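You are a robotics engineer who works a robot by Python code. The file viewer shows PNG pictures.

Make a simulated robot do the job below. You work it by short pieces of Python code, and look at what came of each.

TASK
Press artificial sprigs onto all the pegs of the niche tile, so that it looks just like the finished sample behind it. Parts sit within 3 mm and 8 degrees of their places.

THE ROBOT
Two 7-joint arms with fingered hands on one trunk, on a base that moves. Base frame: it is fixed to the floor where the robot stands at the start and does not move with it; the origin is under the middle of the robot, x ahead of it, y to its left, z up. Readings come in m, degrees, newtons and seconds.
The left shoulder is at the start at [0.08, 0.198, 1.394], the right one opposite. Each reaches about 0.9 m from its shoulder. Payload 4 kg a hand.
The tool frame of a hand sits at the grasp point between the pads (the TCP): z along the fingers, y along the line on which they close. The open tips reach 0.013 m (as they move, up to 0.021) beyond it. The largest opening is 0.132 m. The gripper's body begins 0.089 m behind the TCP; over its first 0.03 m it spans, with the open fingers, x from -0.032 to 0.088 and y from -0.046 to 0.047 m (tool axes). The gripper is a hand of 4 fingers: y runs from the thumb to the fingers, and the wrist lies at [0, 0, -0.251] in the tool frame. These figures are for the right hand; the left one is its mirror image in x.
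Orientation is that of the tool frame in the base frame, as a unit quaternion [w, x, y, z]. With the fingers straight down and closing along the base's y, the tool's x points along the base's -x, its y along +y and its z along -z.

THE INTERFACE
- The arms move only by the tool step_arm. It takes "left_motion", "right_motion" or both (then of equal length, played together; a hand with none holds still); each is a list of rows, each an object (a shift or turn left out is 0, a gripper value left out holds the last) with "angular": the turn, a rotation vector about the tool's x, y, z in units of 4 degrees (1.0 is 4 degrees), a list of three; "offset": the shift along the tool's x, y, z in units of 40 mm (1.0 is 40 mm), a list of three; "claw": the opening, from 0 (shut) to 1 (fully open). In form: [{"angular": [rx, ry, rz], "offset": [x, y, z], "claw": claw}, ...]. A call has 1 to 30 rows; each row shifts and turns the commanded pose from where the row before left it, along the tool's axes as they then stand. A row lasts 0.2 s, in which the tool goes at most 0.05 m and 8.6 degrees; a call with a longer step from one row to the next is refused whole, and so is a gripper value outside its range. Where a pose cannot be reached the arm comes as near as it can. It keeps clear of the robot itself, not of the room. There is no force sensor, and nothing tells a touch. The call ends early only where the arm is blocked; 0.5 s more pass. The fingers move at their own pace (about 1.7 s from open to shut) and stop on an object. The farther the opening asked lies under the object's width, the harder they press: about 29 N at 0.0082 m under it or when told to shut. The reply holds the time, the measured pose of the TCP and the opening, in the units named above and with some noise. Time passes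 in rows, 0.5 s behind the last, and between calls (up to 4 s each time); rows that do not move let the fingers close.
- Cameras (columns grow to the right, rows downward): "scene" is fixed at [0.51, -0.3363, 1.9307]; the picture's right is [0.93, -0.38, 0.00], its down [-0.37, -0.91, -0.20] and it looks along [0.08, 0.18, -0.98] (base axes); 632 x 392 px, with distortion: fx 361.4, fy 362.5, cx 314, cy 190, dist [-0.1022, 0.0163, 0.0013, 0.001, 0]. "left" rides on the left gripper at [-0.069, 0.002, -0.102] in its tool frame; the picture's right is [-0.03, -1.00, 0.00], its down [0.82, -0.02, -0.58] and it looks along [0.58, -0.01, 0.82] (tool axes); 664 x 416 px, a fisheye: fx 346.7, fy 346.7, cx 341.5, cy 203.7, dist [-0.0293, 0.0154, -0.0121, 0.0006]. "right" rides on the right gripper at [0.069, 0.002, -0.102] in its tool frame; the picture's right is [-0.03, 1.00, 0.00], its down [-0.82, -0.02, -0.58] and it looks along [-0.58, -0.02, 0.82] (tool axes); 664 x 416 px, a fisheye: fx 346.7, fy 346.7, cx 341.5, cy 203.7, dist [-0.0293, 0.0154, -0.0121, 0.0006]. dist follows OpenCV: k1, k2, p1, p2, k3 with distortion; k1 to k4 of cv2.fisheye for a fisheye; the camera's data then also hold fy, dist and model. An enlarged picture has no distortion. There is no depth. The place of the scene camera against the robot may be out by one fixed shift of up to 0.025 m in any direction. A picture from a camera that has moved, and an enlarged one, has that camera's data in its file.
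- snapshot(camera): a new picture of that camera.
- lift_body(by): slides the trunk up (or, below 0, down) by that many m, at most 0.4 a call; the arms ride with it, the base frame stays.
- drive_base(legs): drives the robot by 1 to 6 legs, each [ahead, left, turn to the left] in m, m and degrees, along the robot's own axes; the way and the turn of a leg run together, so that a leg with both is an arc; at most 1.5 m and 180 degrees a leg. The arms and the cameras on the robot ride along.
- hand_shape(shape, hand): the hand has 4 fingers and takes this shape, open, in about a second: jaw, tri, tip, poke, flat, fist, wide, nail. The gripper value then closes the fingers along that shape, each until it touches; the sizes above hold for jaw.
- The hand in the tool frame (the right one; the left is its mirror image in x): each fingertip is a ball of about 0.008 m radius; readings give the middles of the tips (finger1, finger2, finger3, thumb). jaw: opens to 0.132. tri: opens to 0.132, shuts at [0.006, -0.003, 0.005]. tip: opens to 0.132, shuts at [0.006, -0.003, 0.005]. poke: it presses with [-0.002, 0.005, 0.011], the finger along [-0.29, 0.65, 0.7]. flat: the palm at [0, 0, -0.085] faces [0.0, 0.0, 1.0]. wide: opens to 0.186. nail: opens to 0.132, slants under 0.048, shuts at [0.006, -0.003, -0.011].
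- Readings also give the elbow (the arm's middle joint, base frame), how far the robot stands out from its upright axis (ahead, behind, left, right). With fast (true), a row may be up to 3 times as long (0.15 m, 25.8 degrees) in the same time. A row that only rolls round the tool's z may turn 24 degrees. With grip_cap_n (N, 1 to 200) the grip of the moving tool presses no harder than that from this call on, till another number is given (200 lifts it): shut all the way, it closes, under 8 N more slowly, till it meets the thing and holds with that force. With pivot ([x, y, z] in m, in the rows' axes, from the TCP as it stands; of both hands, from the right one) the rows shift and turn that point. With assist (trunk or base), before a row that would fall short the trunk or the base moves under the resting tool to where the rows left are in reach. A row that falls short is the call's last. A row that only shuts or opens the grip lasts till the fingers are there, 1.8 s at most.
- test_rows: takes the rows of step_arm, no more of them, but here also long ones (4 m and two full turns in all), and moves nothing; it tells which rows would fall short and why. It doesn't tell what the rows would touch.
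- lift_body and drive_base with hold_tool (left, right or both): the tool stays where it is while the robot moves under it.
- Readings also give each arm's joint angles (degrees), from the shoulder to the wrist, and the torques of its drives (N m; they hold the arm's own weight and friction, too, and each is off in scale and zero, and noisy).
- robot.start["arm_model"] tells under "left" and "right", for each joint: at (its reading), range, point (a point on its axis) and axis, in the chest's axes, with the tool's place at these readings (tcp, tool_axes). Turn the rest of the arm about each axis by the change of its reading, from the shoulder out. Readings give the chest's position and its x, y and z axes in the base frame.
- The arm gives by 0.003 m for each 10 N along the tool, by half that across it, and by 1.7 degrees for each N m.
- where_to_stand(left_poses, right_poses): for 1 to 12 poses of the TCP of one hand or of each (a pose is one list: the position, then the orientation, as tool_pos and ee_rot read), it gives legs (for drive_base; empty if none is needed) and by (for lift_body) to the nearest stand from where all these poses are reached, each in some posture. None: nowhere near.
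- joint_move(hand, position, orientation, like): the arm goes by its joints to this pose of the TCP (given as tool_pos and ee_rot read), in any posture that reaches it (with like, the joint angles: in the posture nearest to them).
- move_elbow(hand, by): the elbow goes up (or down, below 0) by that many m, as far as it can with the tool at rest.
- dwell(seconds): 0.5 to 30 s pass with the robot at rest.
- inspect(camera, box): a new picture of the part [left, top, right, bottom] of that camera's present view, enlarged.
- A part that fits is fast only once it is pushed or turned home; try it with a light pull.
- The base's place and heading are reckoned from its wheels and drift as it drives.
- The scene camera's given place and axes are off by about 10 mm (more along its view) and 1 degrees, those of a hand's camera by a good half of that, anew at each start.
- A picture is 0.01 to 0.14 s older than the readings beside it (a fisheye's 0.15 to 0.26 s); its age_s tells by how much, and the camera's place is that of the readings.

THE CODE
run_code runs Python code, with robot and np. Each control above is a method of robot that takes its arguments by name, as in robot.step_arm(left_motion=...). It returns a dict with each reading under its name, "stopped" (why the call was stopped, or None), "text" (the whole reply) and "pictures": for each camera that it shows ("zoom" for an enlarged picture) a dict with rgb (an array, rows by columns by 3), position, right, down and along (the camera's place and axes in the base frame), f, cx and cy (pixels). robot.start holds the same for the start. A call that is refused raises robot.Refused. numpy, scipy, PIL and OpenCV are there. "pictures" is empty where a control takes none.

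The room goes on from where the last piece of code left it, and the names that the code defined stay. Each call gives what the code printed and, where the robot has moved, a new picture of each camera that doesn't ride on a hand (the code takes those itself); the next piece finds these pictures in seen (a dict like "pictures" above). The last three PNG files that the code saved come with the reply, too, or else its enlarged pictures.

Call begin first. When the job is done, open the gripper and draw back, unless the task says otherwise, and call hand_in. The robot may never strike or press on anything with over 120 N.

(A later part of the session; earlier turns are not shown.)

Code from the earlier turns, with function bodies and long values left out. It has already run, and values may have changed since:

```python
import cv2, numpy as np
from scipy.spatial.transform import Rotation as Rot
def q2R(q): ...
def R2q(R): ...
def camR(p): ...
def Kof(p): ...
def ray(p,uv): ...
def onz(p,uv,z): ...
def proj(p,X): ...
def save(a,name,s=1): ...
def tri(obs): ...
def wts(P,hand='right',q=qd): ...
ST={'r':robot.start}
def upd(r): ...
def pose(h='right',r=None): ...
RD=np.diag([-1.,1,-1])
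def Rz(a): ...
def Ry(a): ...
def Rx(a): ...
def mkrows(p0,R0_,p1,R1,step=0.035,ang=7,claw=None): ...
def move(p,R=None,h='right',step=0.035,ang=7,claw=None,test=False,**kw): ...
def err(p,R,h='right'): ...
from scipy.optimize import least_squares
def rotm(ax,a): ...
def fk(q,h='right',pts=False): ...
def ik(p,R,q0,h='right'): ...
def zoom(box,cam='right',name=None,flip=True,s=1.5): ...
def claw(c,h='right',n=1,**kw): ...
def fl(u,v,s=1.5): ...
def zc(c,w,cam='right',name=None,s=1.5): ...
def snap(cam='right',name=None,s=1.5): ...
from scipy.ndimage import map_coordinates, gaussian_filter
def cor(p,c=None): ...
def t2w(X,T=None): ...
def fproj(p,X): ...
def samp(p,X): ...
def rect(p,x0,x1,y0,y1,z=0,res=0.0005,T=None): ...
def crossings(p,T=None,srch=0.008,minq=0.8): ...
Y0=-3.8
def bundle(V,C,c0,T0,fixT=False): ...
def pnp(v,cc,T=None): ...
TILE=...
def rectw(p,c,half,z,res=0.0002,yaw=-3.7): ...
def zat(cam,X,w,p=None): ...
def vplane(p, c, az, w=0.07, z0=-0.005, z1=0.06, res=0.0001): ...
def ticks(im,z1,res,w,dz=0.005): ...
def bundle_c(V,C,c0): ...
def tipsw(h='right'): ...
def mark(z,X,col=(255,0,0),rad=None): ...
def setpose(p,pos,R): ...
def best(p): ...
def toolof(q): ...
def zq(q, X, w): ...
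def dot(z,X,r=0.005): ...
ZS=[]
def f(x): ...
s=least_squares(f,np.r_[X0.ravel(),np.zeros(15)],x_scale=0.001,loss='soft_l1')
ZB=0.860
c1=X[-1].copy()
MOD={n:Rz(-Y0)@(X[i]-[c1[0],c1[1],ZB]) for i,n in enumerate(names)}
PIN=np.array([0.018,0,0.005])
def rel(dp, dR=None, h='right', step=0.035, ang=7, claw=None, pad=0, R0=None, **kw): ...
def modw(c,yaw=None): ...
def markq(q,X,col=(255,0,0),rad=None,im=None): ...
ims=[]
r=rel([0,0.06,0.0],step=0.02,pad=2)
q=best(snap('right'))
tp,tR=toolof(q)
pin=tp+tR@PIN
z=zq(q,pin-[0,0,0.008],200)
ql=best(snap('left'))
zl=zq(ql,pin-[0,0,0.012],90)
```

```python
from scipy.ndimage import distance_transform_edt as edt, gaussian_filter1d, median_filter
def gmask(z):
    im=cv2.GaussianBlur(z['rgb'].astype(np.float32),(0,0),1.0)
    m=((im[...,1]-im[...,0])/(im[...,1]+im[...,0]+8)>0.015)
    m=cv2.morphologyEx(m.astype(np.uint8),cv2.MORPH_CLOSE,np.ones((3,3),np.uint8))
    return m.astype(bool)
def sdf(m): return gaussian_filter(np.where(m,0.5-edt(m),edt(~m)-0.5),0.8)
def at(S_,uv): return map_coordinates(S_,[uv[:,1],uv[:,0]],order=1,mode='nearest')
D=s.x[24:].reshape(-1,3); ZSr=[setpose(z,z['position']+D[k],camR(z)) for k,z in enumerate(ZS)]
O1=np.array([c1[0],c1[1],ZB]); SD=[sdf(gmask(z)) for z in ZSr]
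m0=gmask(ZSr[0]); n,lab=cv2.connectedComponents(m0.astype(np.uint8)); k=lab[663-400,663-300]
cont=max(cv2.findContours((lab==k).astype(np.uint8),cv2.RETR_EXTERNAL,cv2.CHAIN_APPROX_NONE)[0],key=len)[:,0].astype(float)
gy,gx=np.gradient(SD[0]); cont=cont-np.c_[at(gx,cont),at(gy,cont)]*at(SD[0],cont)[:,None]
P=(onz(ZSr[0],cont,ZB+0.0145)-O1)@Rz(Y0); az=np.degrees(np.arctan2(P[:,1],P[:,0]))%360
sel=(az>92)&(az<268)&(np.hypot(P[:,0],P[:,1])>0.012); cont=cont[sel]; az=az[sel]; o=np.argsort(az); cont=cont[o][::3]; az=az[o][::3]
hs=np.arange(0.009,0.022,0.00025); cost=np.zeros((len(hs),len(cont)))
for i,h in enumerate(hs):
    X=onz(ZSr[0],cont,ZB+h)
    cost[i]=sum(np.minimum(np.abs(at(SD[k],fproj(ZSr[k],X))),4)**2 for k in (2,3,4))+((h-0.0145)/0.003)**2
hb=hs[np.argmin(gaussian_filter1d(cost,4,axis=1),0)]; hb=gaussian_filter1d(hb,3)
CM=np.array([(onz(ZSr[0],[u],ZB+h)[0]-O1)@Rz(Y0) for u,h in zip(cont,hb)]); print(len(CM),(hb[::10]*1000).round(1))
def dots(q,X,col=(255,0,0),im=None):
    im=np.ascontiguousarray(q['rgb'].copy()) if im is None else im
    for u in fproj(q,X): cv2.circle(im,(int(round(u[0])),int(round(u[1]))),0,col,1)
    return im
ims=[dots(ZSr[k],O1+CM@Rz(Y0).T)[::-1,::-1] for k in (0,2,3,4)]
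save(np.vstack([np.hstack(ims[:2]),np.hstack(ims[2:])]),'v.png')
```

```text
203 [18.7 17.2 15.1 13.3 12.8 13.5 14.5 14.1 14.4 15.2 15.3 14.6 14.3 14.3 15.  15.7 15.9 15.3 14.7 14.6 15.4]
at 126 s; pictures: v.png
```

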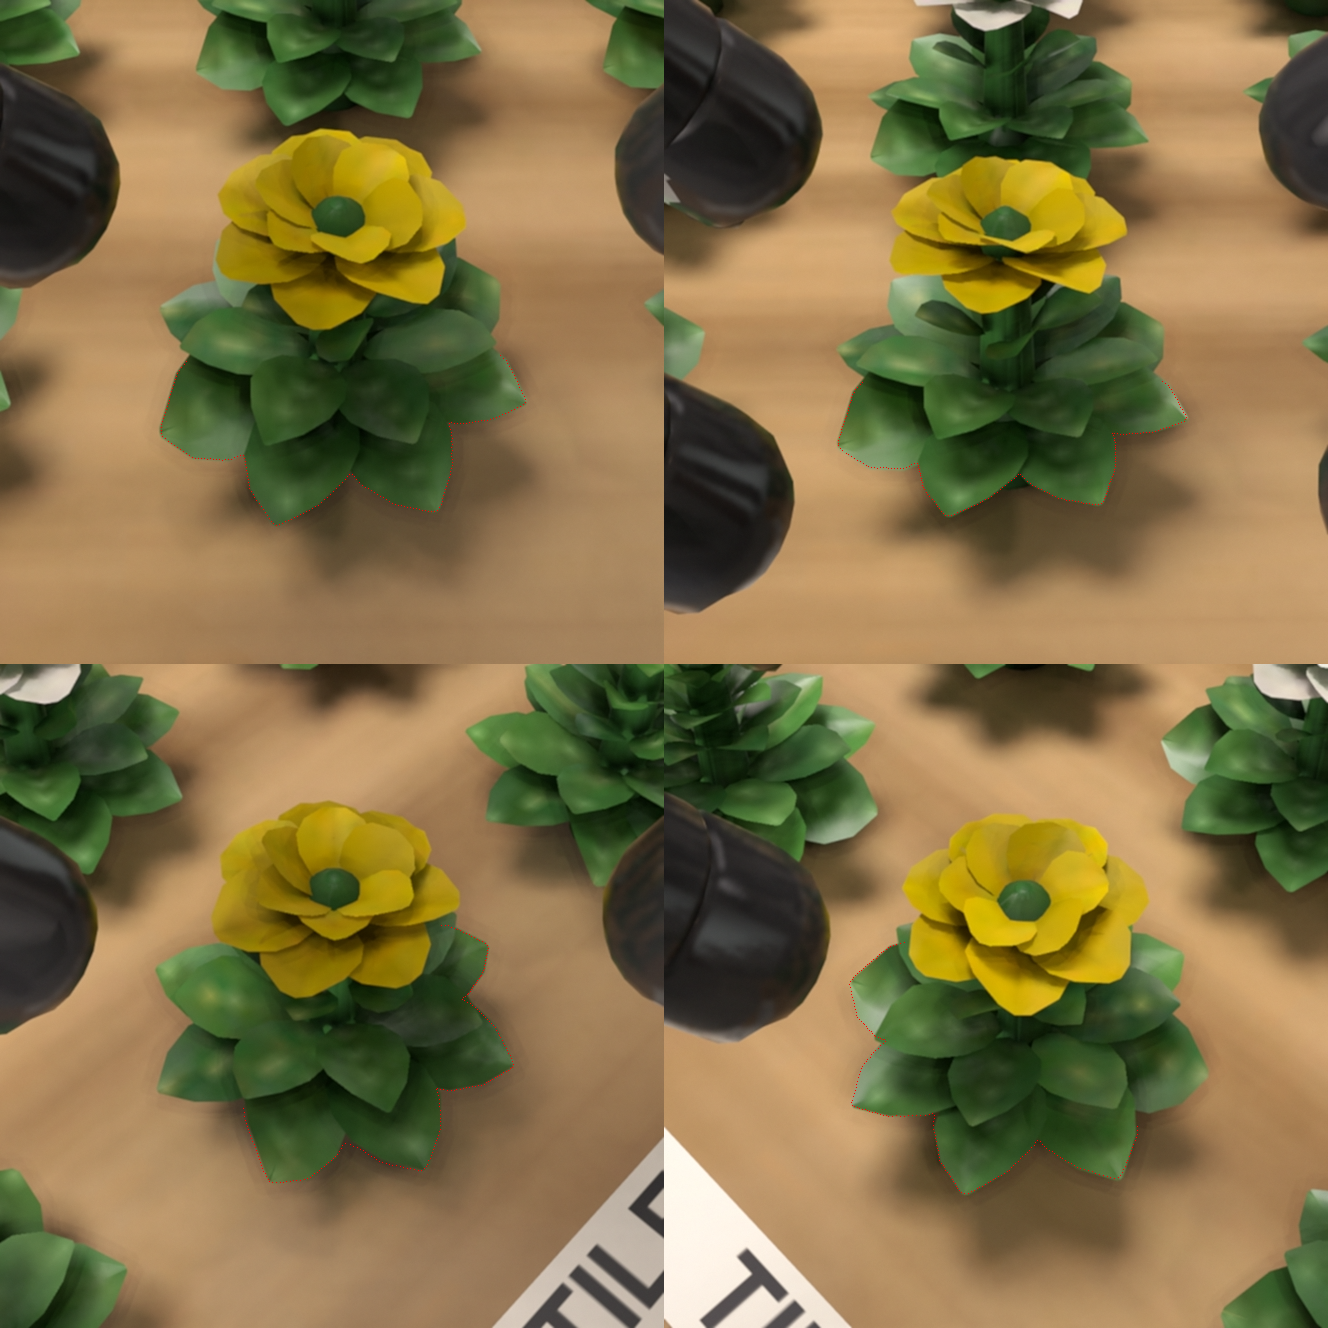

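```python
def fit(z,o0,R0_,sig_t,sig_r,useT=False,S_=None):
    # sprig pose (socket bottom o, axes R) from the leaf outline; sig_* are prior widths (m, deg)
    S_=sdf(gmask(z)) if S_ is None else S_
    sig=np.r_[sig_t,np.radians(sig_r)]; piv=np.array([0,0,0.015])
    def un(x):
        R=Rot.from_rotvec(x[3:]).as_matrix()@R0_; return o0+R0_@piv+x[:3]-R@piv,R
    x=np.zeros(6); uT=None
    for fs in (6,2,0.8):
        def f(x):
            o,R=un(x); r=at(S_,fproj(z,o+CM@R.T))
            r=np.sign(r)*fs*np.sqrt(np.log1p((r/fs)**2))/2
            if uT is not None: r=np.r_[r,(fproj(z,o+R@MOD['T'])[0]-uT)/2.5]
            return np.r_[r,x/sig]
        x=least_squares(f,x,x_scale=[.001]*3+[.02]*3,diff_step=None).x
        o,R=un(x)
        if useT and fs==2: uT=dot(z,o+R@MOD['T'])
    r=at(S_,fproj(z,o+CM@R.T))
    return o,R,float(np.median(np.abs(r))),float(np.mean(np.abs(r)<2))
def eul(R,yaw=None): return np.degrees(Rot.from_matrix(Rz(-(Y0 if yaw is None else yaw))@R).as_rotvec())
for k in (0,2):
    o,R,m,fr=fit(ZSr[k],O1+[0.002,-0.002,0],Rz(Y0),[.01]*3,[10]*3); print((o-O1)*1000,eul(R),m,fr)
rel([0,-0.06,0.017],step=0.02)
r=upd(robot.drive_base(legs=[[0.0,0.43,0.0]])); print(r['robot x, y, heading'],r['right_tool_pos'],r['left_tool_pos'],r['right_gripper_width'])
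r=rel([0,-0.15,0],step=0.025,pad=2)
q=best(snap('right')); tp,tR=toolof(q); pin=tp+tR@PIN; print(pin)
z=zq(q,pin-[0,0,0.008],200)
for uT in (False,True):
    o,R,m,fr=fit(z,pin-[0,0,0.033],Rz(Y0),[.005]*3,[8]*3,uT); print(Rz(-Y0)@(o-pin)*1000,eul(R),m,fr)
def ring(o,R,r,h,n=24): 
    a=np.linspace(0,2*np.pi,n,endpoint=False); return o+np.c_[r*np.cos(a),r*np.sin(a),np.full(n,h)]@R.T
def sock(o,R): return np.vstack([ring(o,R,0.00635,0,48),ring(o,R,0.00635,0.011,48)])
ql=best(snap('left')); zl=zq(ql,pin-[0,0,0.02],60)
save(np.hstack([dots(z,o+CM@R.T,im=markq(z,[o+R@MOD['T']]))[::-1,::-1],dots(zl,sock(o,R))[::-1,::-1]]),'v.png')
```

```text
[-0.0345 -0.0037  0.0642] [-0.0151 -0.0279 -0.0121] 0.03235216879709251 1.0
[-0.1642  0.0535  0.3791] [ 0.1951 -0.623   0.1313] 0.2711948981213308 0.9359605911330049
[0.1367, 0.2453, -4.4] [0.6306, 0.0405, 0.992] [0.655, 0.3014, 0.9852] 0.0166
[ 0.6137 -0.112   0.9821]
[  4.5916  -2.8945 -29.7551] [ -2.0813 -14.7629  -3.1211] 0.2640731554357252 0.9901477832512315
[  4.7972  -2.9364 -29.5721] [ -2.2746 -15.6391  -3.1296] 0.2975697115839768 0.9950738916256158
at 133 s; pictures: scene, v.png
```

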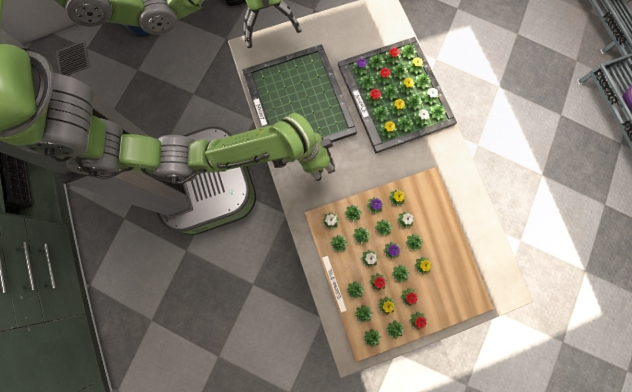

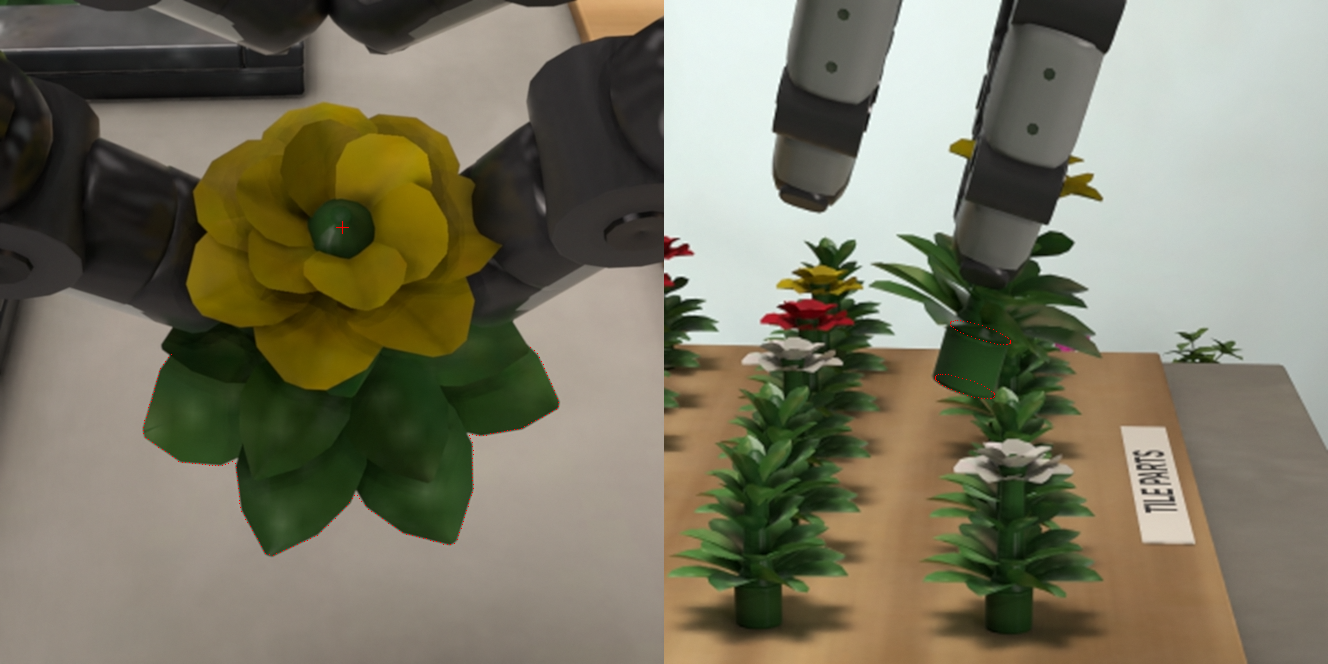

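```python
IH={'o':np.array([0.018,0,0.036]),'R':RD.T.copy()}
def inhand(useT=False,show=None,q=None):
    q=q or best(snap('right')); tp,tR=toolof(q)
    z=zq(q,tp+tR@np.array([0.018,0,0.013]),200)
    o,R,m,fr=fit(z,tp+tR@IH['o'],tR@IH['R'],[.005]*3,[10]*3,useT)
    ot=tR.T@(o-tp); Rt_=tR.T@R
    print('in hand: o',(ot*1000).round(2),'rot',np.degrees(Rot.from_matrix(RD@Rt_).as_rotvec()).round(1),'world',eul(R).round(1),'res %.2f %.2f'%(m,fr),'w',ST['r']['right_gripper_width'])
    if fr>0.8: IH['o'],IH['R']=ot,Rt_
    im=dots(z,o+CM@R.T,im=markq(z,[o+R@MOD['T']]))[::-1,::-1]
    if show: save(im,show)
    return dict(o=o,R=R,fr=fr,im=im,q=q,z=z)
inhand(True)
upd(robot.dwell(seconds=4)); inhand(True)
RV=Rz(Y0)@RD
r=rel([0,0,0],dR=RV@pose()[1].T,ang=4,pad=2); inhand(True)
upd(robot.dwell(seconds=4)); a=inhand(True)
ql=best(snap('left')); zl=zq(ql,a['o']+[0,0,0.015],60)
save(np.hstack([a['im'],dots(zl,sock(a['o'],a['R']))[::-1,::-1]]),'v.png'); print(ST['r']['right_fingertips'],ST['r']['right_joint angles'])
```

```text
in hand: o [21.06 -2.92 34.75] rot [-2.6 -0.6 -2.3] world [ -2.3 -15.8  -3.1] res 0.32 1.00 w 0.0166
in hand: o [21.06 -2.93 34.75] rot [-2.6 -0.6 -2.3] world [ -2.3 -15.8  -3.1] res 0.33 1.00 w 0.0166
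in hand: o [20.83 -2.91 34.39] rot [-2.5 -1.4 -2.1] world [-2.6 -1.5 -2.2] res 0.30 0.99 w 0.0166
in hand: o [20.83 -2.91 34.38] rot [-2.5 -1.5 -2.1] world [-2.6 -1.5 -2.1] res 0.30 0.99 w 0.0166
[[0.0184, 0.0161, 0.0036], [-0.0183, 0.0069, 0.0021], [-0.0185, -0.0064, 0.0016], [0.0176, -0.0167, 0.004]] [15.4, -1.4, 57.7, 57.9, 117.2, 151.2, 11.2]
at 142 s; pictures: scene, v.png
```

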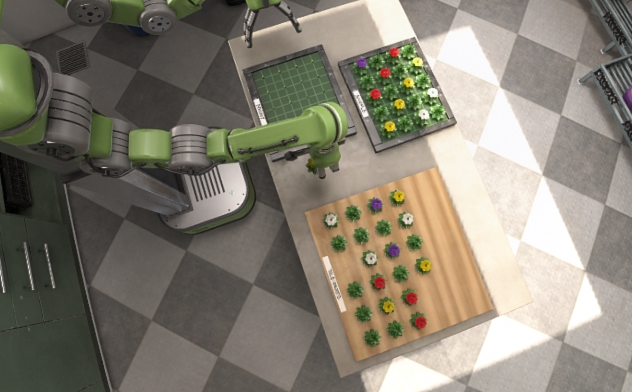

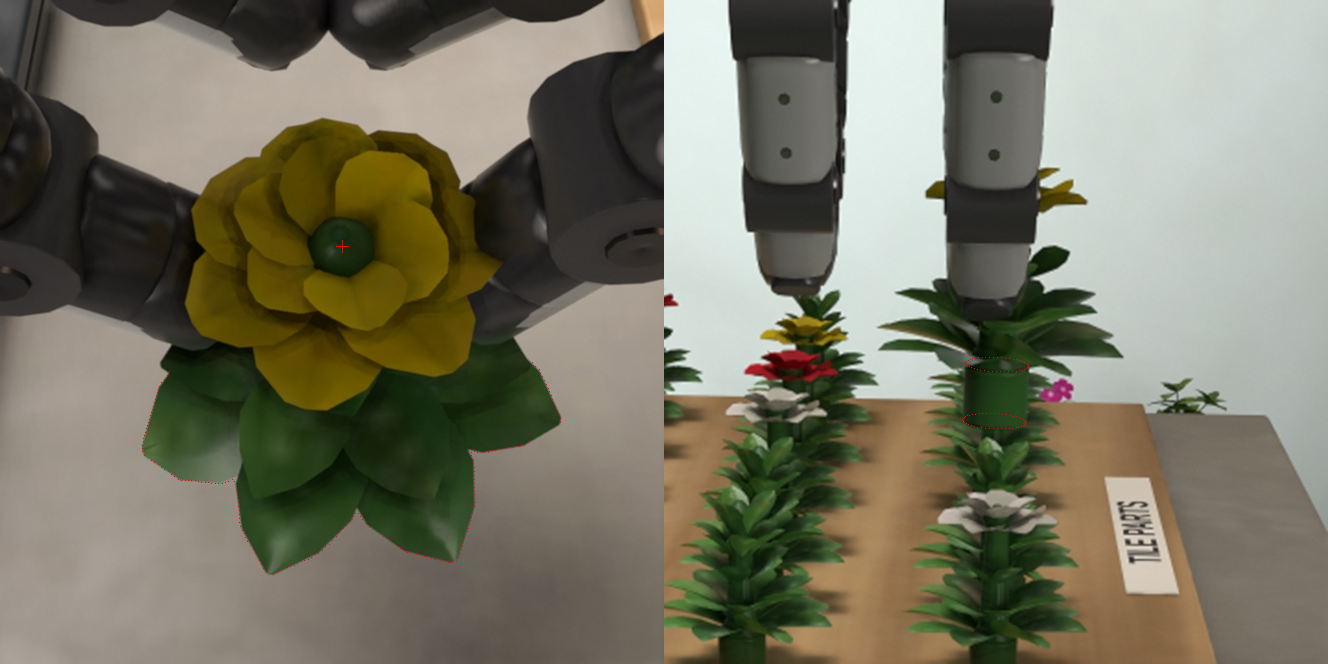

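```python
DR={'R':np.eye(3),'t':np.zeros(3)}
def pose(h='right',r=None):
    r=r or ST['r']; return DR['R']@np.array(r[h+'_tool_pos'],float)+DR['t'], DR['R']@q2R(r[h+'_ee_rot'])
def snap(cam='right',name=None,s=1.5):
    p=dict(robot.snapshot(camera=cam)['pictures'][cam])
    if cam!='scene':
        p=setpose(p,DR['R']@p['position']+DR['t'],DR['R']@camR(p)); p['tp'],p['tR']=pose(cam); p['cam']=cam
    if name: save(p['rgb'][::-1,::-1] if cam!='scene' else p['rgb'],name,s)
    return p
def nudge(q,x): return setpose(q,q['position']+x[:3],Rot.from_rotvec(x[3:]).as_matrix()@camR(q))
def gpnp(q,cc,sig):
    X=t2w([[a[0]*.0275,a[1]*.0275,0] for a in cc]); U=np.array([a[2] for a in cc])
    def f(x):
        r=(fproj(nudge(q,x),X)-U).ravel(); r=np.sign(r)*0.4*np.sqrt(np.log1p((r/0.4)**2))
        return np.r_[r/0.15,x/sig]
    x0=np.zeros(6); x0[:2]=-(Rz(TILE['yaw'])@np.r_[np.median([a[3] for a in cc],0),0])[:2]
    s_=least_squares(f,x0,x_scale=[.001]*3+[.003]*3); r=np.linalg.norm(fproj(nudge(q,s_.x),X)-U,axis=1)
    return s_.x,r
def loc(cam='right',wide=False,setdr=True,verbose=True):
    q0=best(snap(cam)); q=q0
    sig=np.r_[[0.01 if wide else 0.0015]*2,0.0007,np.radians([0.09,0.09,1.0 if wide else 0.15])]
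    if wide:
        cc=crossings(q,srch=0.012)
        if len(cc)>=3: q=nudge(q0,gpnp(q0,cc,sig)[0])
    cc=crossings(q,srch=0.004)
    if len(cc)<3:
        print(cam,'grid: too few',len(cc)); q0['n']=len(cc); return q0
    cc=[(a[0],a[1],a[2],(((onz(q0,[a[2]],TILE['o'][2])[0]-TILE['o'])@Rz(TILE['yaw']))[:2]-np.array([a[0],a[1]])*.0275),a[4]) for a in cc]
    x,r=gpnp(q0,cc,sig); q=nudge(q0,x); q['n']=int((r<0.6).sum())
    if verbose: print(cam,'grid n',len(cc),q['n'],'res %.2f'%np.median(r),(x[:3]*1000).round(1),np.degrees(x[3:]).round(2))
    if wide and setdr and q['n']>=3:
        Rd=Rz(np.degrees(x[5])); p0=q0['position']; td=p0+[x[0],x[1],0]-Rd@p0
        DR['R']=Rd@DR['R']; DR['t']=Rd@DR['t']+td
    return q
def peg(i,j): return t2w([i*0.055,j*0.055,0])[0]
YT=TILE['yaw']
def held(q):
    tp,tR=toolof(q); return tp+tR@IH['o'],tR@IH['R']
def goheld(q,target,Rw=None,step=0.02,pad=2):
    # move so that the held sprig's socket comes to target (and its axes to Rw)
    tp,tR=toolof(q); o,R=held(q); dR=np.eye(3) if Rw is None else Rw@R.T
    return rel(np.array(target)-dR@(o-tp)-tp,dR=dR,step=step,ang=4,pad=pad,R0=tR)
q=best(snap('right'))
goheld(q,peg(0,0)+[0,0,0.05],Rz(YT),step=0.025)
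q=loc(wide=True); print((held(q)[0]-peg(0,0))*1000,eul(held(q)[1],YT))
goheld(q,peg(0,0)+[0,0,0.02],Rz(YT),step=0.01)
q=loc(); o,R=held(q); print((o-peg(0,0))*1000,eul(R,YT))
ql=loc('left')
def pegpts(i,j): return np.vstack([ring(peg(i,j),np.eye(3),0.003,0,24),ring(peg(i,j),np.eye(3),0.0012,0.0095,12)])
def both(q,ql,i,j,name='v.png',w=60):
    o,R=held(q); tp,tR=toolof(q)
    z=zq(q,tp+tR@np.array([0.018,0,0.013]),200); zl=zq(ql,peg(i,j)+[0,0,0.018],w)
    im=np.hstack([dots(z,pegpts(i,j),(255,255,0),dots(z,o+CM@R.T))[::-1,::-1],dots(zl,pegpts(i,j),(255,255,0),dots(zl,sock(o,R)))[::-1,::-1]])
    if name: save(im,name)
    return im
both(q,ql,0,0); save(q['rgb'][::-1,::-1],'r.png',1.5)
```

```text
right grid n 15 15 res 0.18 [-0.5  8.   0.1] [-0.08  0.01  0.99]
[-1.4137  9.7233 52.3799] [-0.3219  0.3068  1.1741]
right grid n 17 17 res 0.13 [-1.5  0.8 -0.2] [-0.01 -0.06 -0.05]
[-0.4177  1.2666 18.785 ] [ 0.2113  0.0408 -0.3892]
left grid n 37 37 res 0.15 [-0.5 -0.   0.3] [-0.03  0.01 -0.1 ]
at 145 s; pictures: scene, v.png, r.png
```

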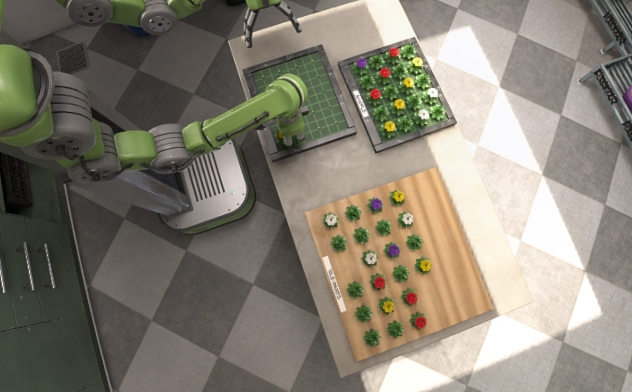

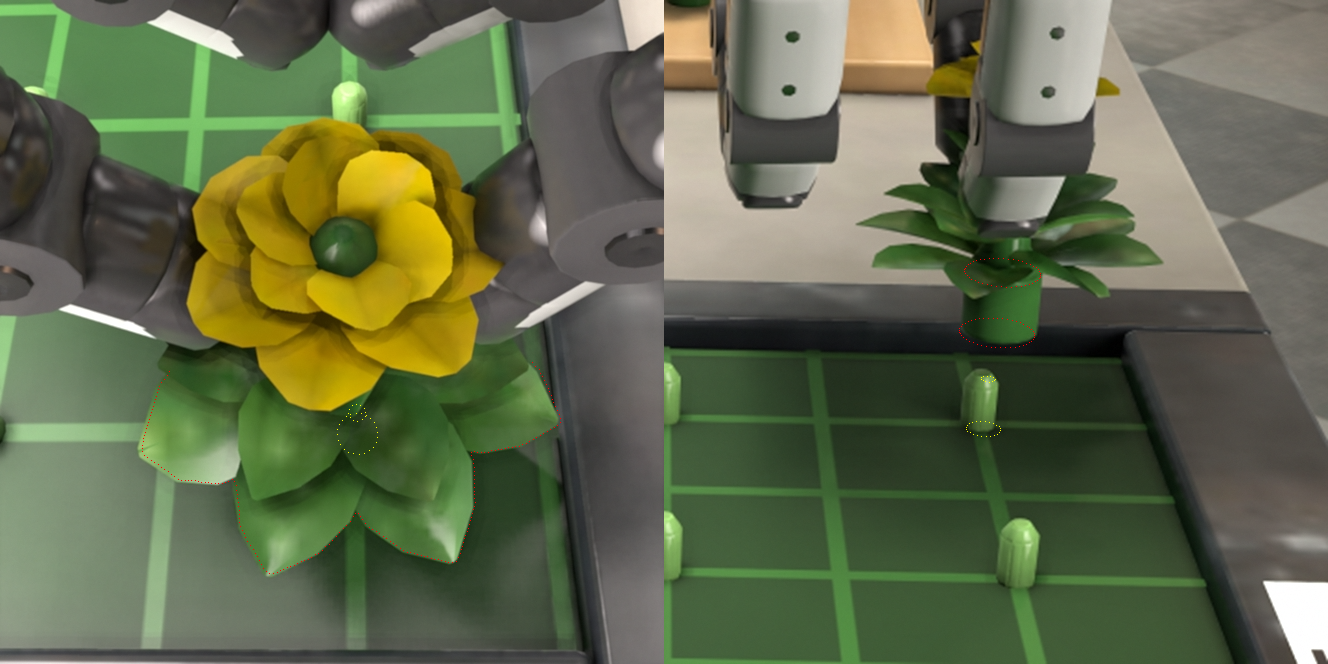

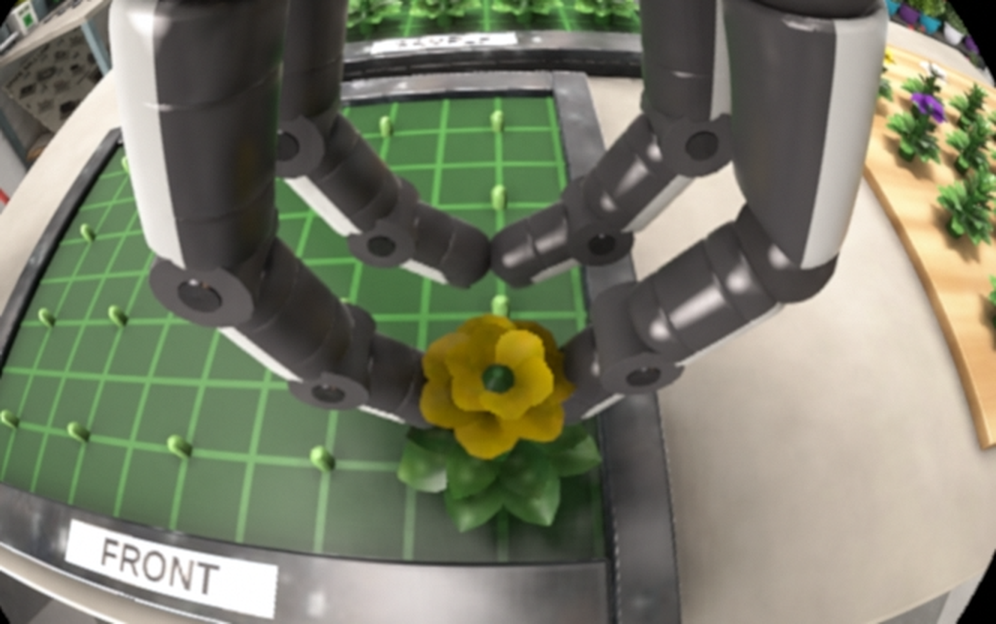

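```python
def leftto(i,j,dy=0.25,z=0.985):
    p=peg(i,j)+Rz(YT)@[0.0,dy,0]; p[2]=z
    return move(p,Rz(YT)@Rx(-25)@Rz(90)@RD,h='left')
r=leftto(0,0); upd(robot.dwell(seconds=0.5)); print(r['left_joint angles'])
ql=loc('left'); q=loc()
for qq,cs_,w in ((ql,[(1,1),(1,3),(2,2),(0,3)],100),(q,[(0,1.5),(0.5,2),(2,0.3),(2.5,0.5)],150)):
    for c in cs_:
        z=zq(qq,peg(*c),w); cc=crossings(z,srch=0.003)
        if cc:
            d=np.array([a[2]-fproj(z,t2w([a[0]*.0275,a[1]*.0275,0]))[0] for a in cc])*346.7/z['f']; print(qq['cam'],c,len(cc),d.mean(0).round(2),d.std(0).round(2))
```

```text
[-4.7, -6.6, 32.0, 96.8, 138.2, 159.6, -51.6]
left grid n 39 39 res 0.17 [-1.8  0.3 -0.1] [ 0.04  0.02 -0.22]
right grid n 17 17 res 0.14 [-1.4  0.7  0. ] [-0.04 -0.1  -0.05]
left (1, 1) 12 [0.62 0.62] [0.07 0.07]
left (1, 3) 10 [0.64 0.72] [0.18 0.07]
left (2, 2) 15 [0.74 0.75] [0.12 0.06]
left (0, 3) 6 [0.64 0.71] [0.23 0.06]
right (0, 1.5) 3 [0.7  0.69] [0.17 0.15]
right (0.5, 2) 6 [0.65 0.66] [0.14 0.16]
right (2, 0.3) 3 [0.54 0.58] [0.12 0.09]
right (2.5, 0.5) 3 [0.63 0.71] [0.1 0.1]
at 147 s; pictures: scene, 280_zoom.png, 281_zoom.png, 282_zoom.png
```

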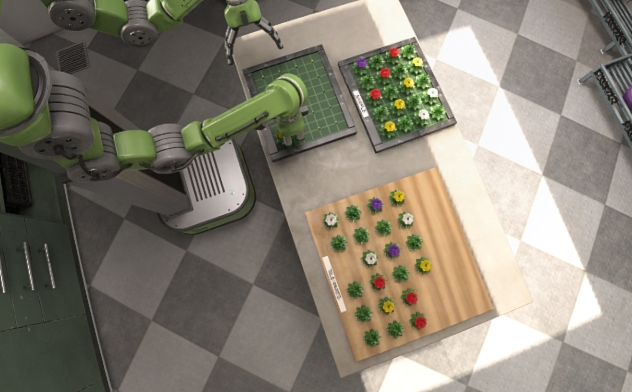

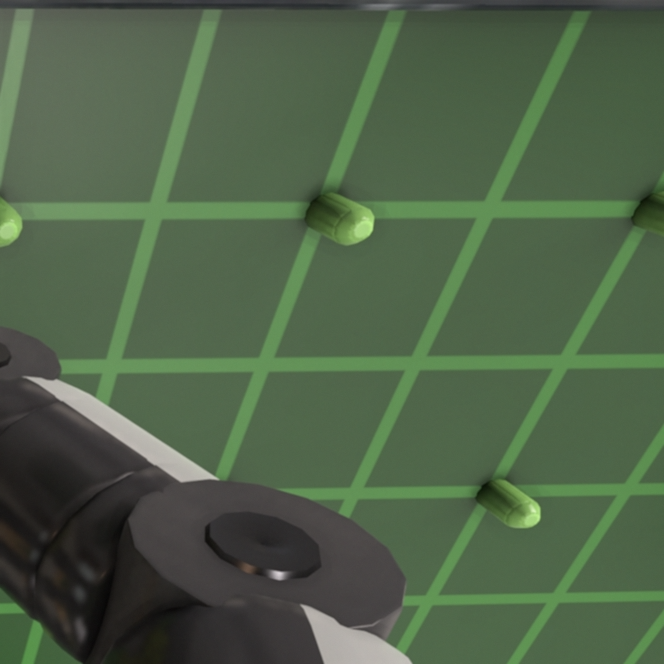

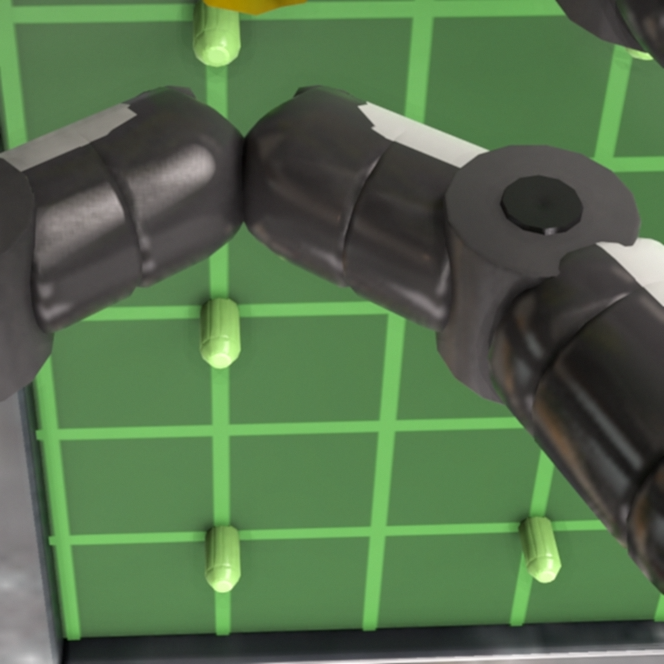

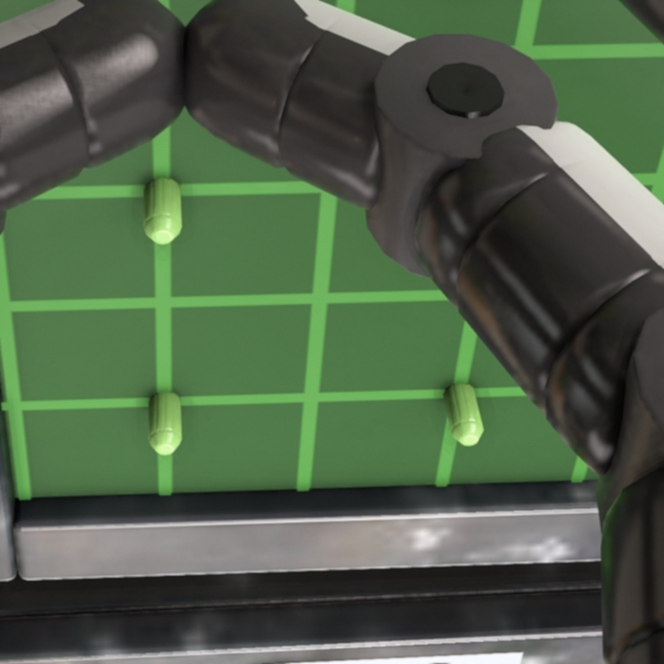

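```python
def zq(q,X,w):
    uv=fproj(q,X)[0]; H,W=416,664
    u0=int(np.clip(round(uv[0]-w/2),0,W-w)); v0=int(np.clip(round(uv[1]-w/2),0,H-w))
    z=dict(robot.inspect(camera=q['cam'],box=[u0,v0,u0+w,v0+w])['pictures']['zoom']); z['cam']=q['cam']
    k=0.66*z['f']/346.7; z['cx']+=k; z['cy']+=k
    return setpose(z,q['position'],camR(q))
z=dict(a['z']); k=0.66*z['f']/346.7; z['cx']+=k; z['cy']+=k; tp,tR=toolof(z)
o,R,m,fr=fit(z,tp+tR@IH['o'],tR@IH['R'],[.005]*3,[10]*3,True); IH['o'],IH['R']=tR.T@(o-tp),tR.T@R; print(IH['o'],m,fr)
goheld(q,peg(0,0)+[0,0,0.013],Rz(YT),step=0.01)
q=loc(); o,R=held(q); print((o-peg(0,0))*1000,eul(R,YT))
ql=loc('left'); both(q,ql,0,0,w=50);
```

```text
[ 0.021  -0.0031  0.0345] 0.29073184921977463 0.9901477832512315
right grid n 18 17 res 0.15 [-0.9  1.4 -0. ] [ 0.07 -0.03 -0.12]
[-0.251   1.1032 13.6984] [0.1134 0.1223 0.098 ]
left grid n 38 38 res 0.17 [-1.9  0.4 -0.1] [ 0.03  0.03 -0.23]
at 148 s; pictures: scene, v.png
```

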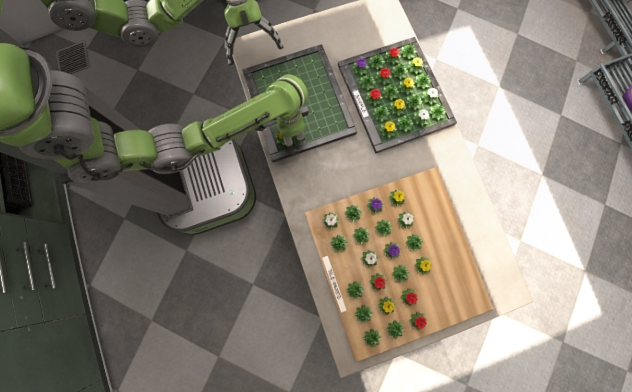

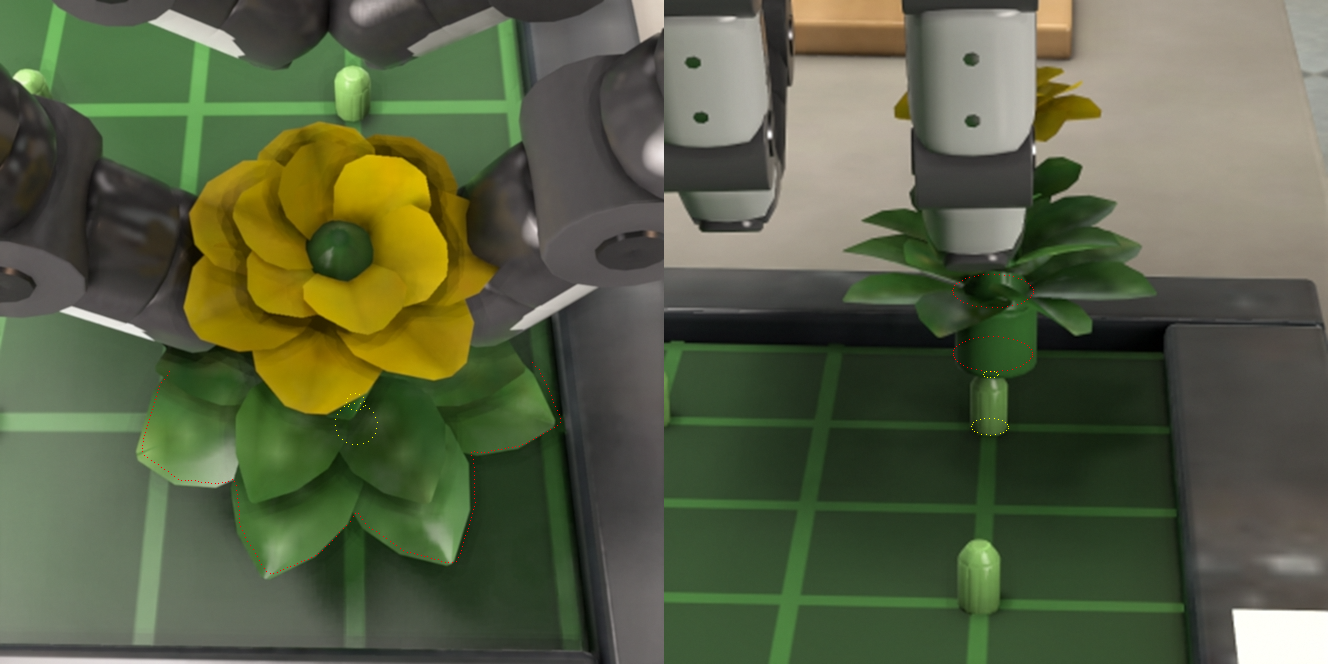

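```python
# normals of the outline, as neighbours in the model
_o=[0]; _rest=list(range(1,len(CM)))
def tangents(CM):
    T_=[]
    for p in CM:
        d=np.linalg.norm(CM-p,axis=1); nb=CM[d<0.0011]; u,s_,vt=np.linalg.svd(nb-nb.mean(0)); T_.append(vt[0] if len(nb)>2 and s_[1]<0.3*s_[0] else np.zeros(3))
    return np.array(T_)
CT=tangents(CM); EK=np.linalg.norm(CT,axis=1)>0; print(EK.sum(),len(CM))
def efit(z,o0,R0_,sig_t,sig_r,useT=False,rng=(10,6,3,2)):
    im=np.log(cv2.GaussianBlur(z['rgb'].astype(np.float32),(0,0),0.9)+12)
    sig=np.r_[sig_t,np.radians(sig_r)]; piv=np.array([0,0,0.015]); M=CM[EK]; Tn=CT[EK]
    def un(x):
        R=Rot.from_rotvec(x[3:]).as_matrix()@R0_; return o0+R0_@piv+x[:3]-R@piv,R
    x=np.zeros(6); uT=None
    # coarse shift in the picture
    o,R=un(x); U=fproj(z,o+M@R.T); t=fproj(z,o+(M+Tn*1e-4)@R.T)-U; t/=np.linalg.norm(t,axis=1,keepdims=True); N=np.c_[t[:,1],-t[:,0]]
    GX=np.gradient(im,axis=1); GY=np.gradient(im,axis=0); bs=(-1,0,0); W=rng[0]
    for du in range(-W,W+1):
        for dv in range(-W,W+1):
            uu=np.clip(np.round(U[:,0]+du).astype(int),0,663); vv=np.clip(np.round(U[:,1]+dv).astype(int),0,663)
            g=np.linalg.norm(GX[vv,uu]*N[:,:1]+GY[vv,uu]*N[:,1:],axis=1); sc=np.minimum(g,0.1).mean()
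            if sc>bs[0]: bs=(sc,du,dv)
    dep=(o+R@piv-z['position'])@z['along']; x[:3]=(z['right']*bs[1]+z['down']*bs[2])*dep/z['f']
    for w in rng[1:]+(rng[-1],):
        o,R=un(x); U=fproj(z,o+M@R.T); t=fproj(z,o+(M+Tn*1e-4)@R.T)-U; t/=np.linalg.norm(t,axis=1,keepdims=True); N=np.c_[t[:,1],-t[:,0]]
        ss=np.arange(-w-0.5,w+0.51,0.25); pr=0
        for a_ in (-1.5,0,1.5):
            P=U[:,None]+N[:,None]*ss[None,:,None]+t[:,None]*a_
            pr=pr+np.stack([map_coordinates(im[...,k],[P[...,1],P[...,0]],order=1,mode='nearest') for k in range(3)],-1)/3
        g=np.linalg.norm(pr[:,4:]-pr[:,:-4],axis=2); sm=ss[2:-2]; k=np.argmax(g*np.exp(-0.5*(sm/(1.5*w))**2),1); gm=g[np.arange(len(U)),k]
        E=U+N*sm[k][:,None]; wt=np.clip(gm/0.06,0,1)*((k>0)&(k<len(sm)-1)); fs=max(0.7,w/4)
        if useT and uT is None: uT=dot(z,o+R@MOD['T'])
        def f(x):
            o,R=un(x); r=((fproj(z,o+M@R.T)-E)*N).sum(1); r=wt*np.sign(r)*fs*np.sqrt(np.log1p((r/fs)**2))/2
            if uT is not None: r=np.r_[r,(fproj(z,o+R@MOD['T'])[0]-uT)/2.5]
            return np.r_[r,x/sig]
        x=least_squares(f,x,x_scale=[.001]*3+[.02]*3).x
    o,R=un(x); r=((fproj(z,o+M@R.T)-E)*N).sum(1)
    return o,R,float(np.median(np.abs(r))),float(np.mean((np.abs(r)<1.3)&(wt>0.3)))
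def track(q,useT=False,st=0.002,sr=3,verbose=True,rng=(10,6,3,2)):
    tp,tR=toolof(q); z=zq(q,tp+tR@np.array([0.018,0,0.013]),200)
    o,R,m,fr=efit(z,tp+tR@IH['o'],tR@IH['R'],[st]*3,[sr]*3,useT,rng)
    ot=tR.T@(o-tp); Rt_=tR.T@R
    if verbose: print('  track: o',(ot*1000).round(2),'rot',np.degrees(Rot.from_matrix(RD@Rt_).as_rotvec()).round(1),'res %.2f %.2f'%(m,fr))
    if fr>0.6: IH['o'],IH['R']=ot,Rt_
    return z,fr
o,R,m,fr=efit(z,tp+tR@IH['o'],tR@IH['R'],[.002]*3,[3]*3,True); print('check on the table picture',tR.T@(o-tp)-IH['o'],m,fr)
def off(q,i,j):
    o,R=held(q); d=Rz(-YT)@(o-peg(i,j))*1000; print('  socket-peg mm',d.round(2),'tilt',eul(R,YT).round(1)); return d
track(q,True); off(q,0,0)
for it in range(3):
    goheld(q,peg(0,0)+[0,0,0.013],None,step=0.01); q=loc(); track(q,True); d=off(q,0,0)
    if np.hypot(*d[:2])<0.45: break
ql=loc('left'); both(q,ql,0,0,w=50);
```

```text
192 203
check on the table picture [-0.0001 -0.      0.0005] 0.2658232916282154 0.9947916666666666
  track: o [21.46 -2.26 34.81] rot [-1.7 -1.1 -1.6] res 0.25 1.00
  socket-peg mm [-0.78  1.97 13.48] tilt [1.1 0.3 0.6]
right grid n 18 18 res 0.14 [-2.2  1.   0.1] [ 0.05 -0.01 -0.12]
  track: o [21.55 -1.8  34.56] rot [-0.8 -1.  -1.5] res 0.25 1.00
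  socket-peg mm [-0.44  0.28 12.41] tilt [1.9 0.4 0.7]
right grid n 18 18 res 0.14 [-1.1  0.8  0. ] [ 0.04 -0.05 -0.16]
  track: o [21.55 -1.79 34.59] rot [-0.8 -1.  -1.5] res 0.25 1.00
  socket-peg mm [ 0.6   0.23 12.68] tilt [1.9 0.4 0.7]
right grid n 18 18 res 0.14 [-1.1  0.8  0.1] [ 0.05 -0.06 -0.16]
  track: o [21.55 -1.79 34.59] rot [-0.8 -1.  -1.5] res 0.25 1.00
  socket-peg mm [ 0.62  0.24 12.67] tilt [2.  0.4 0.7]
left grid n 37 37 res 0.16 [-1.9  0.5 -0.1] [ 0.02  0.03 -0.23]
at 151 s; pictures: scene, v.png
```

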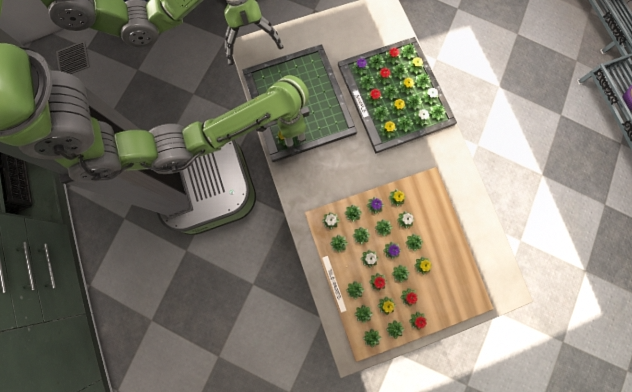

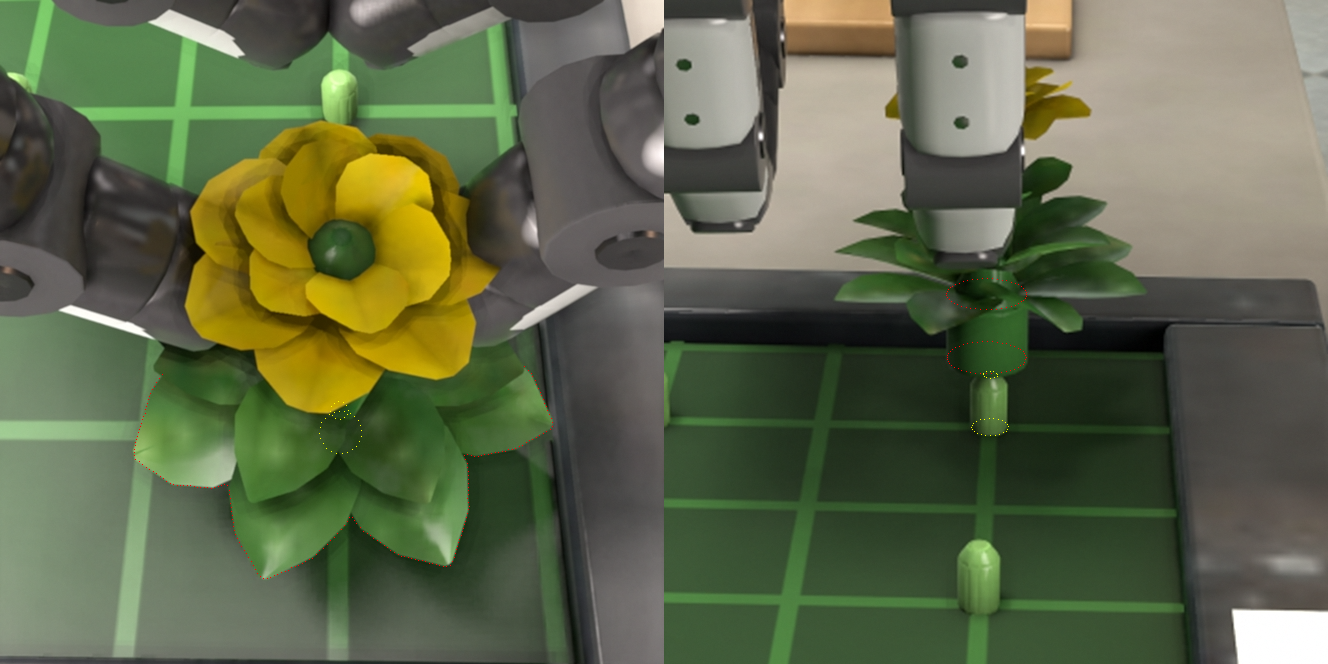

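```python
for k in range(3):
    r=rel([0,0,-0.003],step=0.0015,pad=1); q=loc(); track(q,True); d=off(q,0,0); print('  tool z',toolof(q)[0][2],r['right_gripper_width'],r['right_joint torques'])
    if abs(IH['o'][2]-0.0346)>0.0015: break
ql=loc('left'); both(q,ql,0,0,w=50);
```

```text
right grid n 18 18 res 0.14 [-1.4  0.8  0.8] [-0.02 -0.08 -0.11]
  track: o [21.55 -1.79 34.54] rot [-0.8 -1.1 -1.5] res 0.25 1.00
  socket-peg mm [-0.58 -0.65 10.75] tilt [1.9 0.4 0.7]
  tool z 0.9119305200269383 0.0145 [-1.18, 9.41, 13.02, 5.09, -0.04, -0.02, -0.04]
right grid n 18 18 res 0.14 [-2.1  1.1 -0. ] [-0.05 -0.04 -0.07]
  track: o [21.21 -1.89 34.8 ] rot [-1.2 -1.7 -1.2] res 0.25 1.00
  socket-peg mm [ 0.08 -0.09  6.41] tilt [ 1.6 -0.2  1. ]
  tool z 0.9078130769523545 0.0142 [-0.52, 9.29, 12.75, 4.93, -0.3, -0.22, -0.08]
right grid n 17 17 res 0.13 [-1.   1.3  0.1] [-0.04  0.06 -0.06]
  track: o [21.38 -1.71 34.79] rot [-0.9 -1.5 -1.4] res 0.25 1.00
  socket-peg mm [ 0.34 -0.29  4.53] tilt [1.8 0.  0.9]
  tool z 0.9059288899620752 0.0142 [-1.19, 9.07, 12.24, 4.71, -0.21, -0.17, -0.06]
left grid n 36 36 res 0.16 [-1.9  0.3 -0.2] [-0.    0.05 -0.24]
at 155 s; pictures: scene, v.png
```

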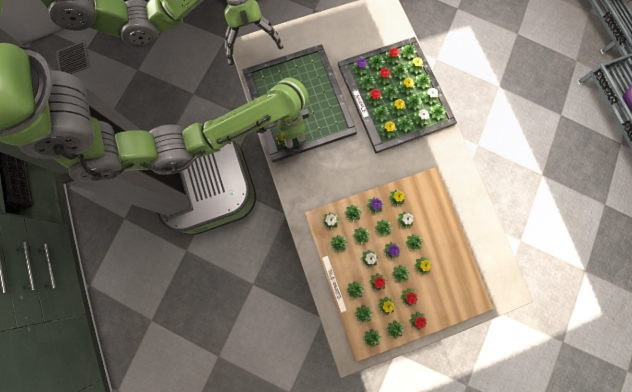

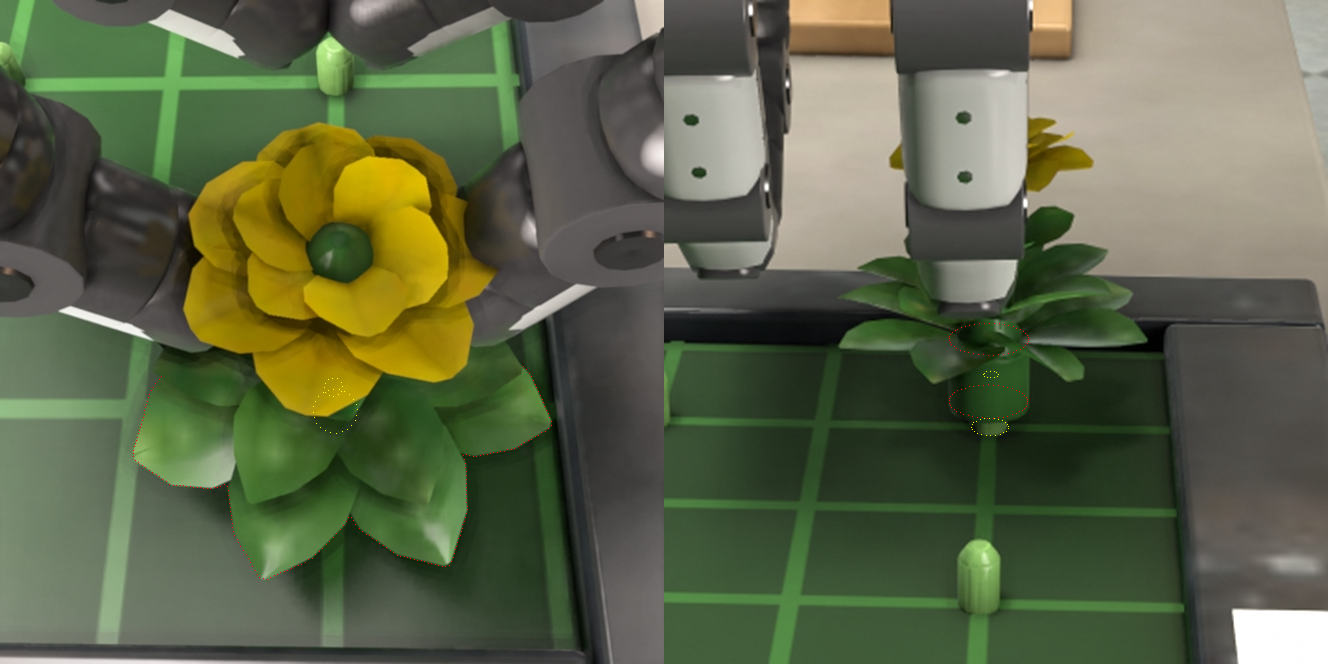

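```python
for k in range(4):
    r=rel([0,0,-0.002],step=0.001,pad=1); q=loc(); track(q,True); d=off(q,0,0); print('  tool z',toolof(q)[0][2],r['right_gripper_width'],r['right_joint torques'],r['right_fingertips'][0],r['right_fingertips'][3])
    if abs(IH['o'][2]-0.0346)>0.002 or d[2]<0.3: break
ql=loc('left'); both(q,ql,0,0,w=50);
```

```text
right grid n 17 17 res 0.16 [-0.6  1.2 -0.4] [-0.   -0.08 -0.11]
  track: o [20.42 -1.57 35.02] rot [-0.7 -3.2 -0.9] res 0.25 1.00
  socket-peg mm [0.2  0.1  1.71] tilt [ 2.1 -1.8  1.3]
  tool z 0.9033992725652482 0.0144 [-0.55, 7.55, 11.84, 4.76, -0.39, -0.03, -0.08] [0.0179, 0.0164, 0.0056] [0.0181, -0.0157, 0.0056]
right grid n 17 17 res 0.15 [-1.8  0.8 -0.3] [-0.03 -0.08 -0.14]
  track: o [20.23 -1.61 34.73] rot [-1.4 -3.3 -0.5] res 0.25 1.00
  socket-peg mm [0.3  0.17 0.7 ] tilt [ 1.3 -1.8  1.7]
  tool z 0.9020588239299623 0.0144 [-1.02, 8.0, 11.47, 4.45, -0.09, 0.1, -0.08] [0.0179, 0.0164, 0.0056] [0.0182, -0.0139, 0.0051]
right grid n 18 16 res 0.15 [-1.5  1.2  0.2] [ 0.03 -0.1  -0.18]
  track: o [20.84 -1.37 34.74] rot [-1.7 -2.7 -0.5] res 0.25 1.00
  socket-peg mm [0.38 0.14 0.72] tilt [ 0.8 -1.1  1.7]
  tool z 0.9020261361697659 0.0139 [-1.86, 7.4, 10.27, 3.29, 0.16, 0.09, -0.1] [0.0179, 0.0164, 0.0056] [0.0183, -0.0141, 0.0037]
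right grid n 18 17 res 0.15 [-1.4  1.1  0.2] [ 0.02 -0.08 -0.14]
  track: o [21.11 -1.39 34.74] rot [-1.8 -2.3 -0.5] res 0.25 0.99
  socket-peg mm [0.36 0.16 0.69] tilt [ 0.6 -0.6  1.7]
  tool z 0.9019617585363312 0.014 [-2.25, 5.66, 8.33, 2.04, 0.47, 0.35, -0.09] [0.0179, 0.0164, 0.0056] [0.0183, -0.0141, 0.0037]
left grid n 37 37 res 0.14 [-1.9  0.5  0. ] [ 0.02  0.03 -0.24]
at 158 s; pictures: scene, v.png
```

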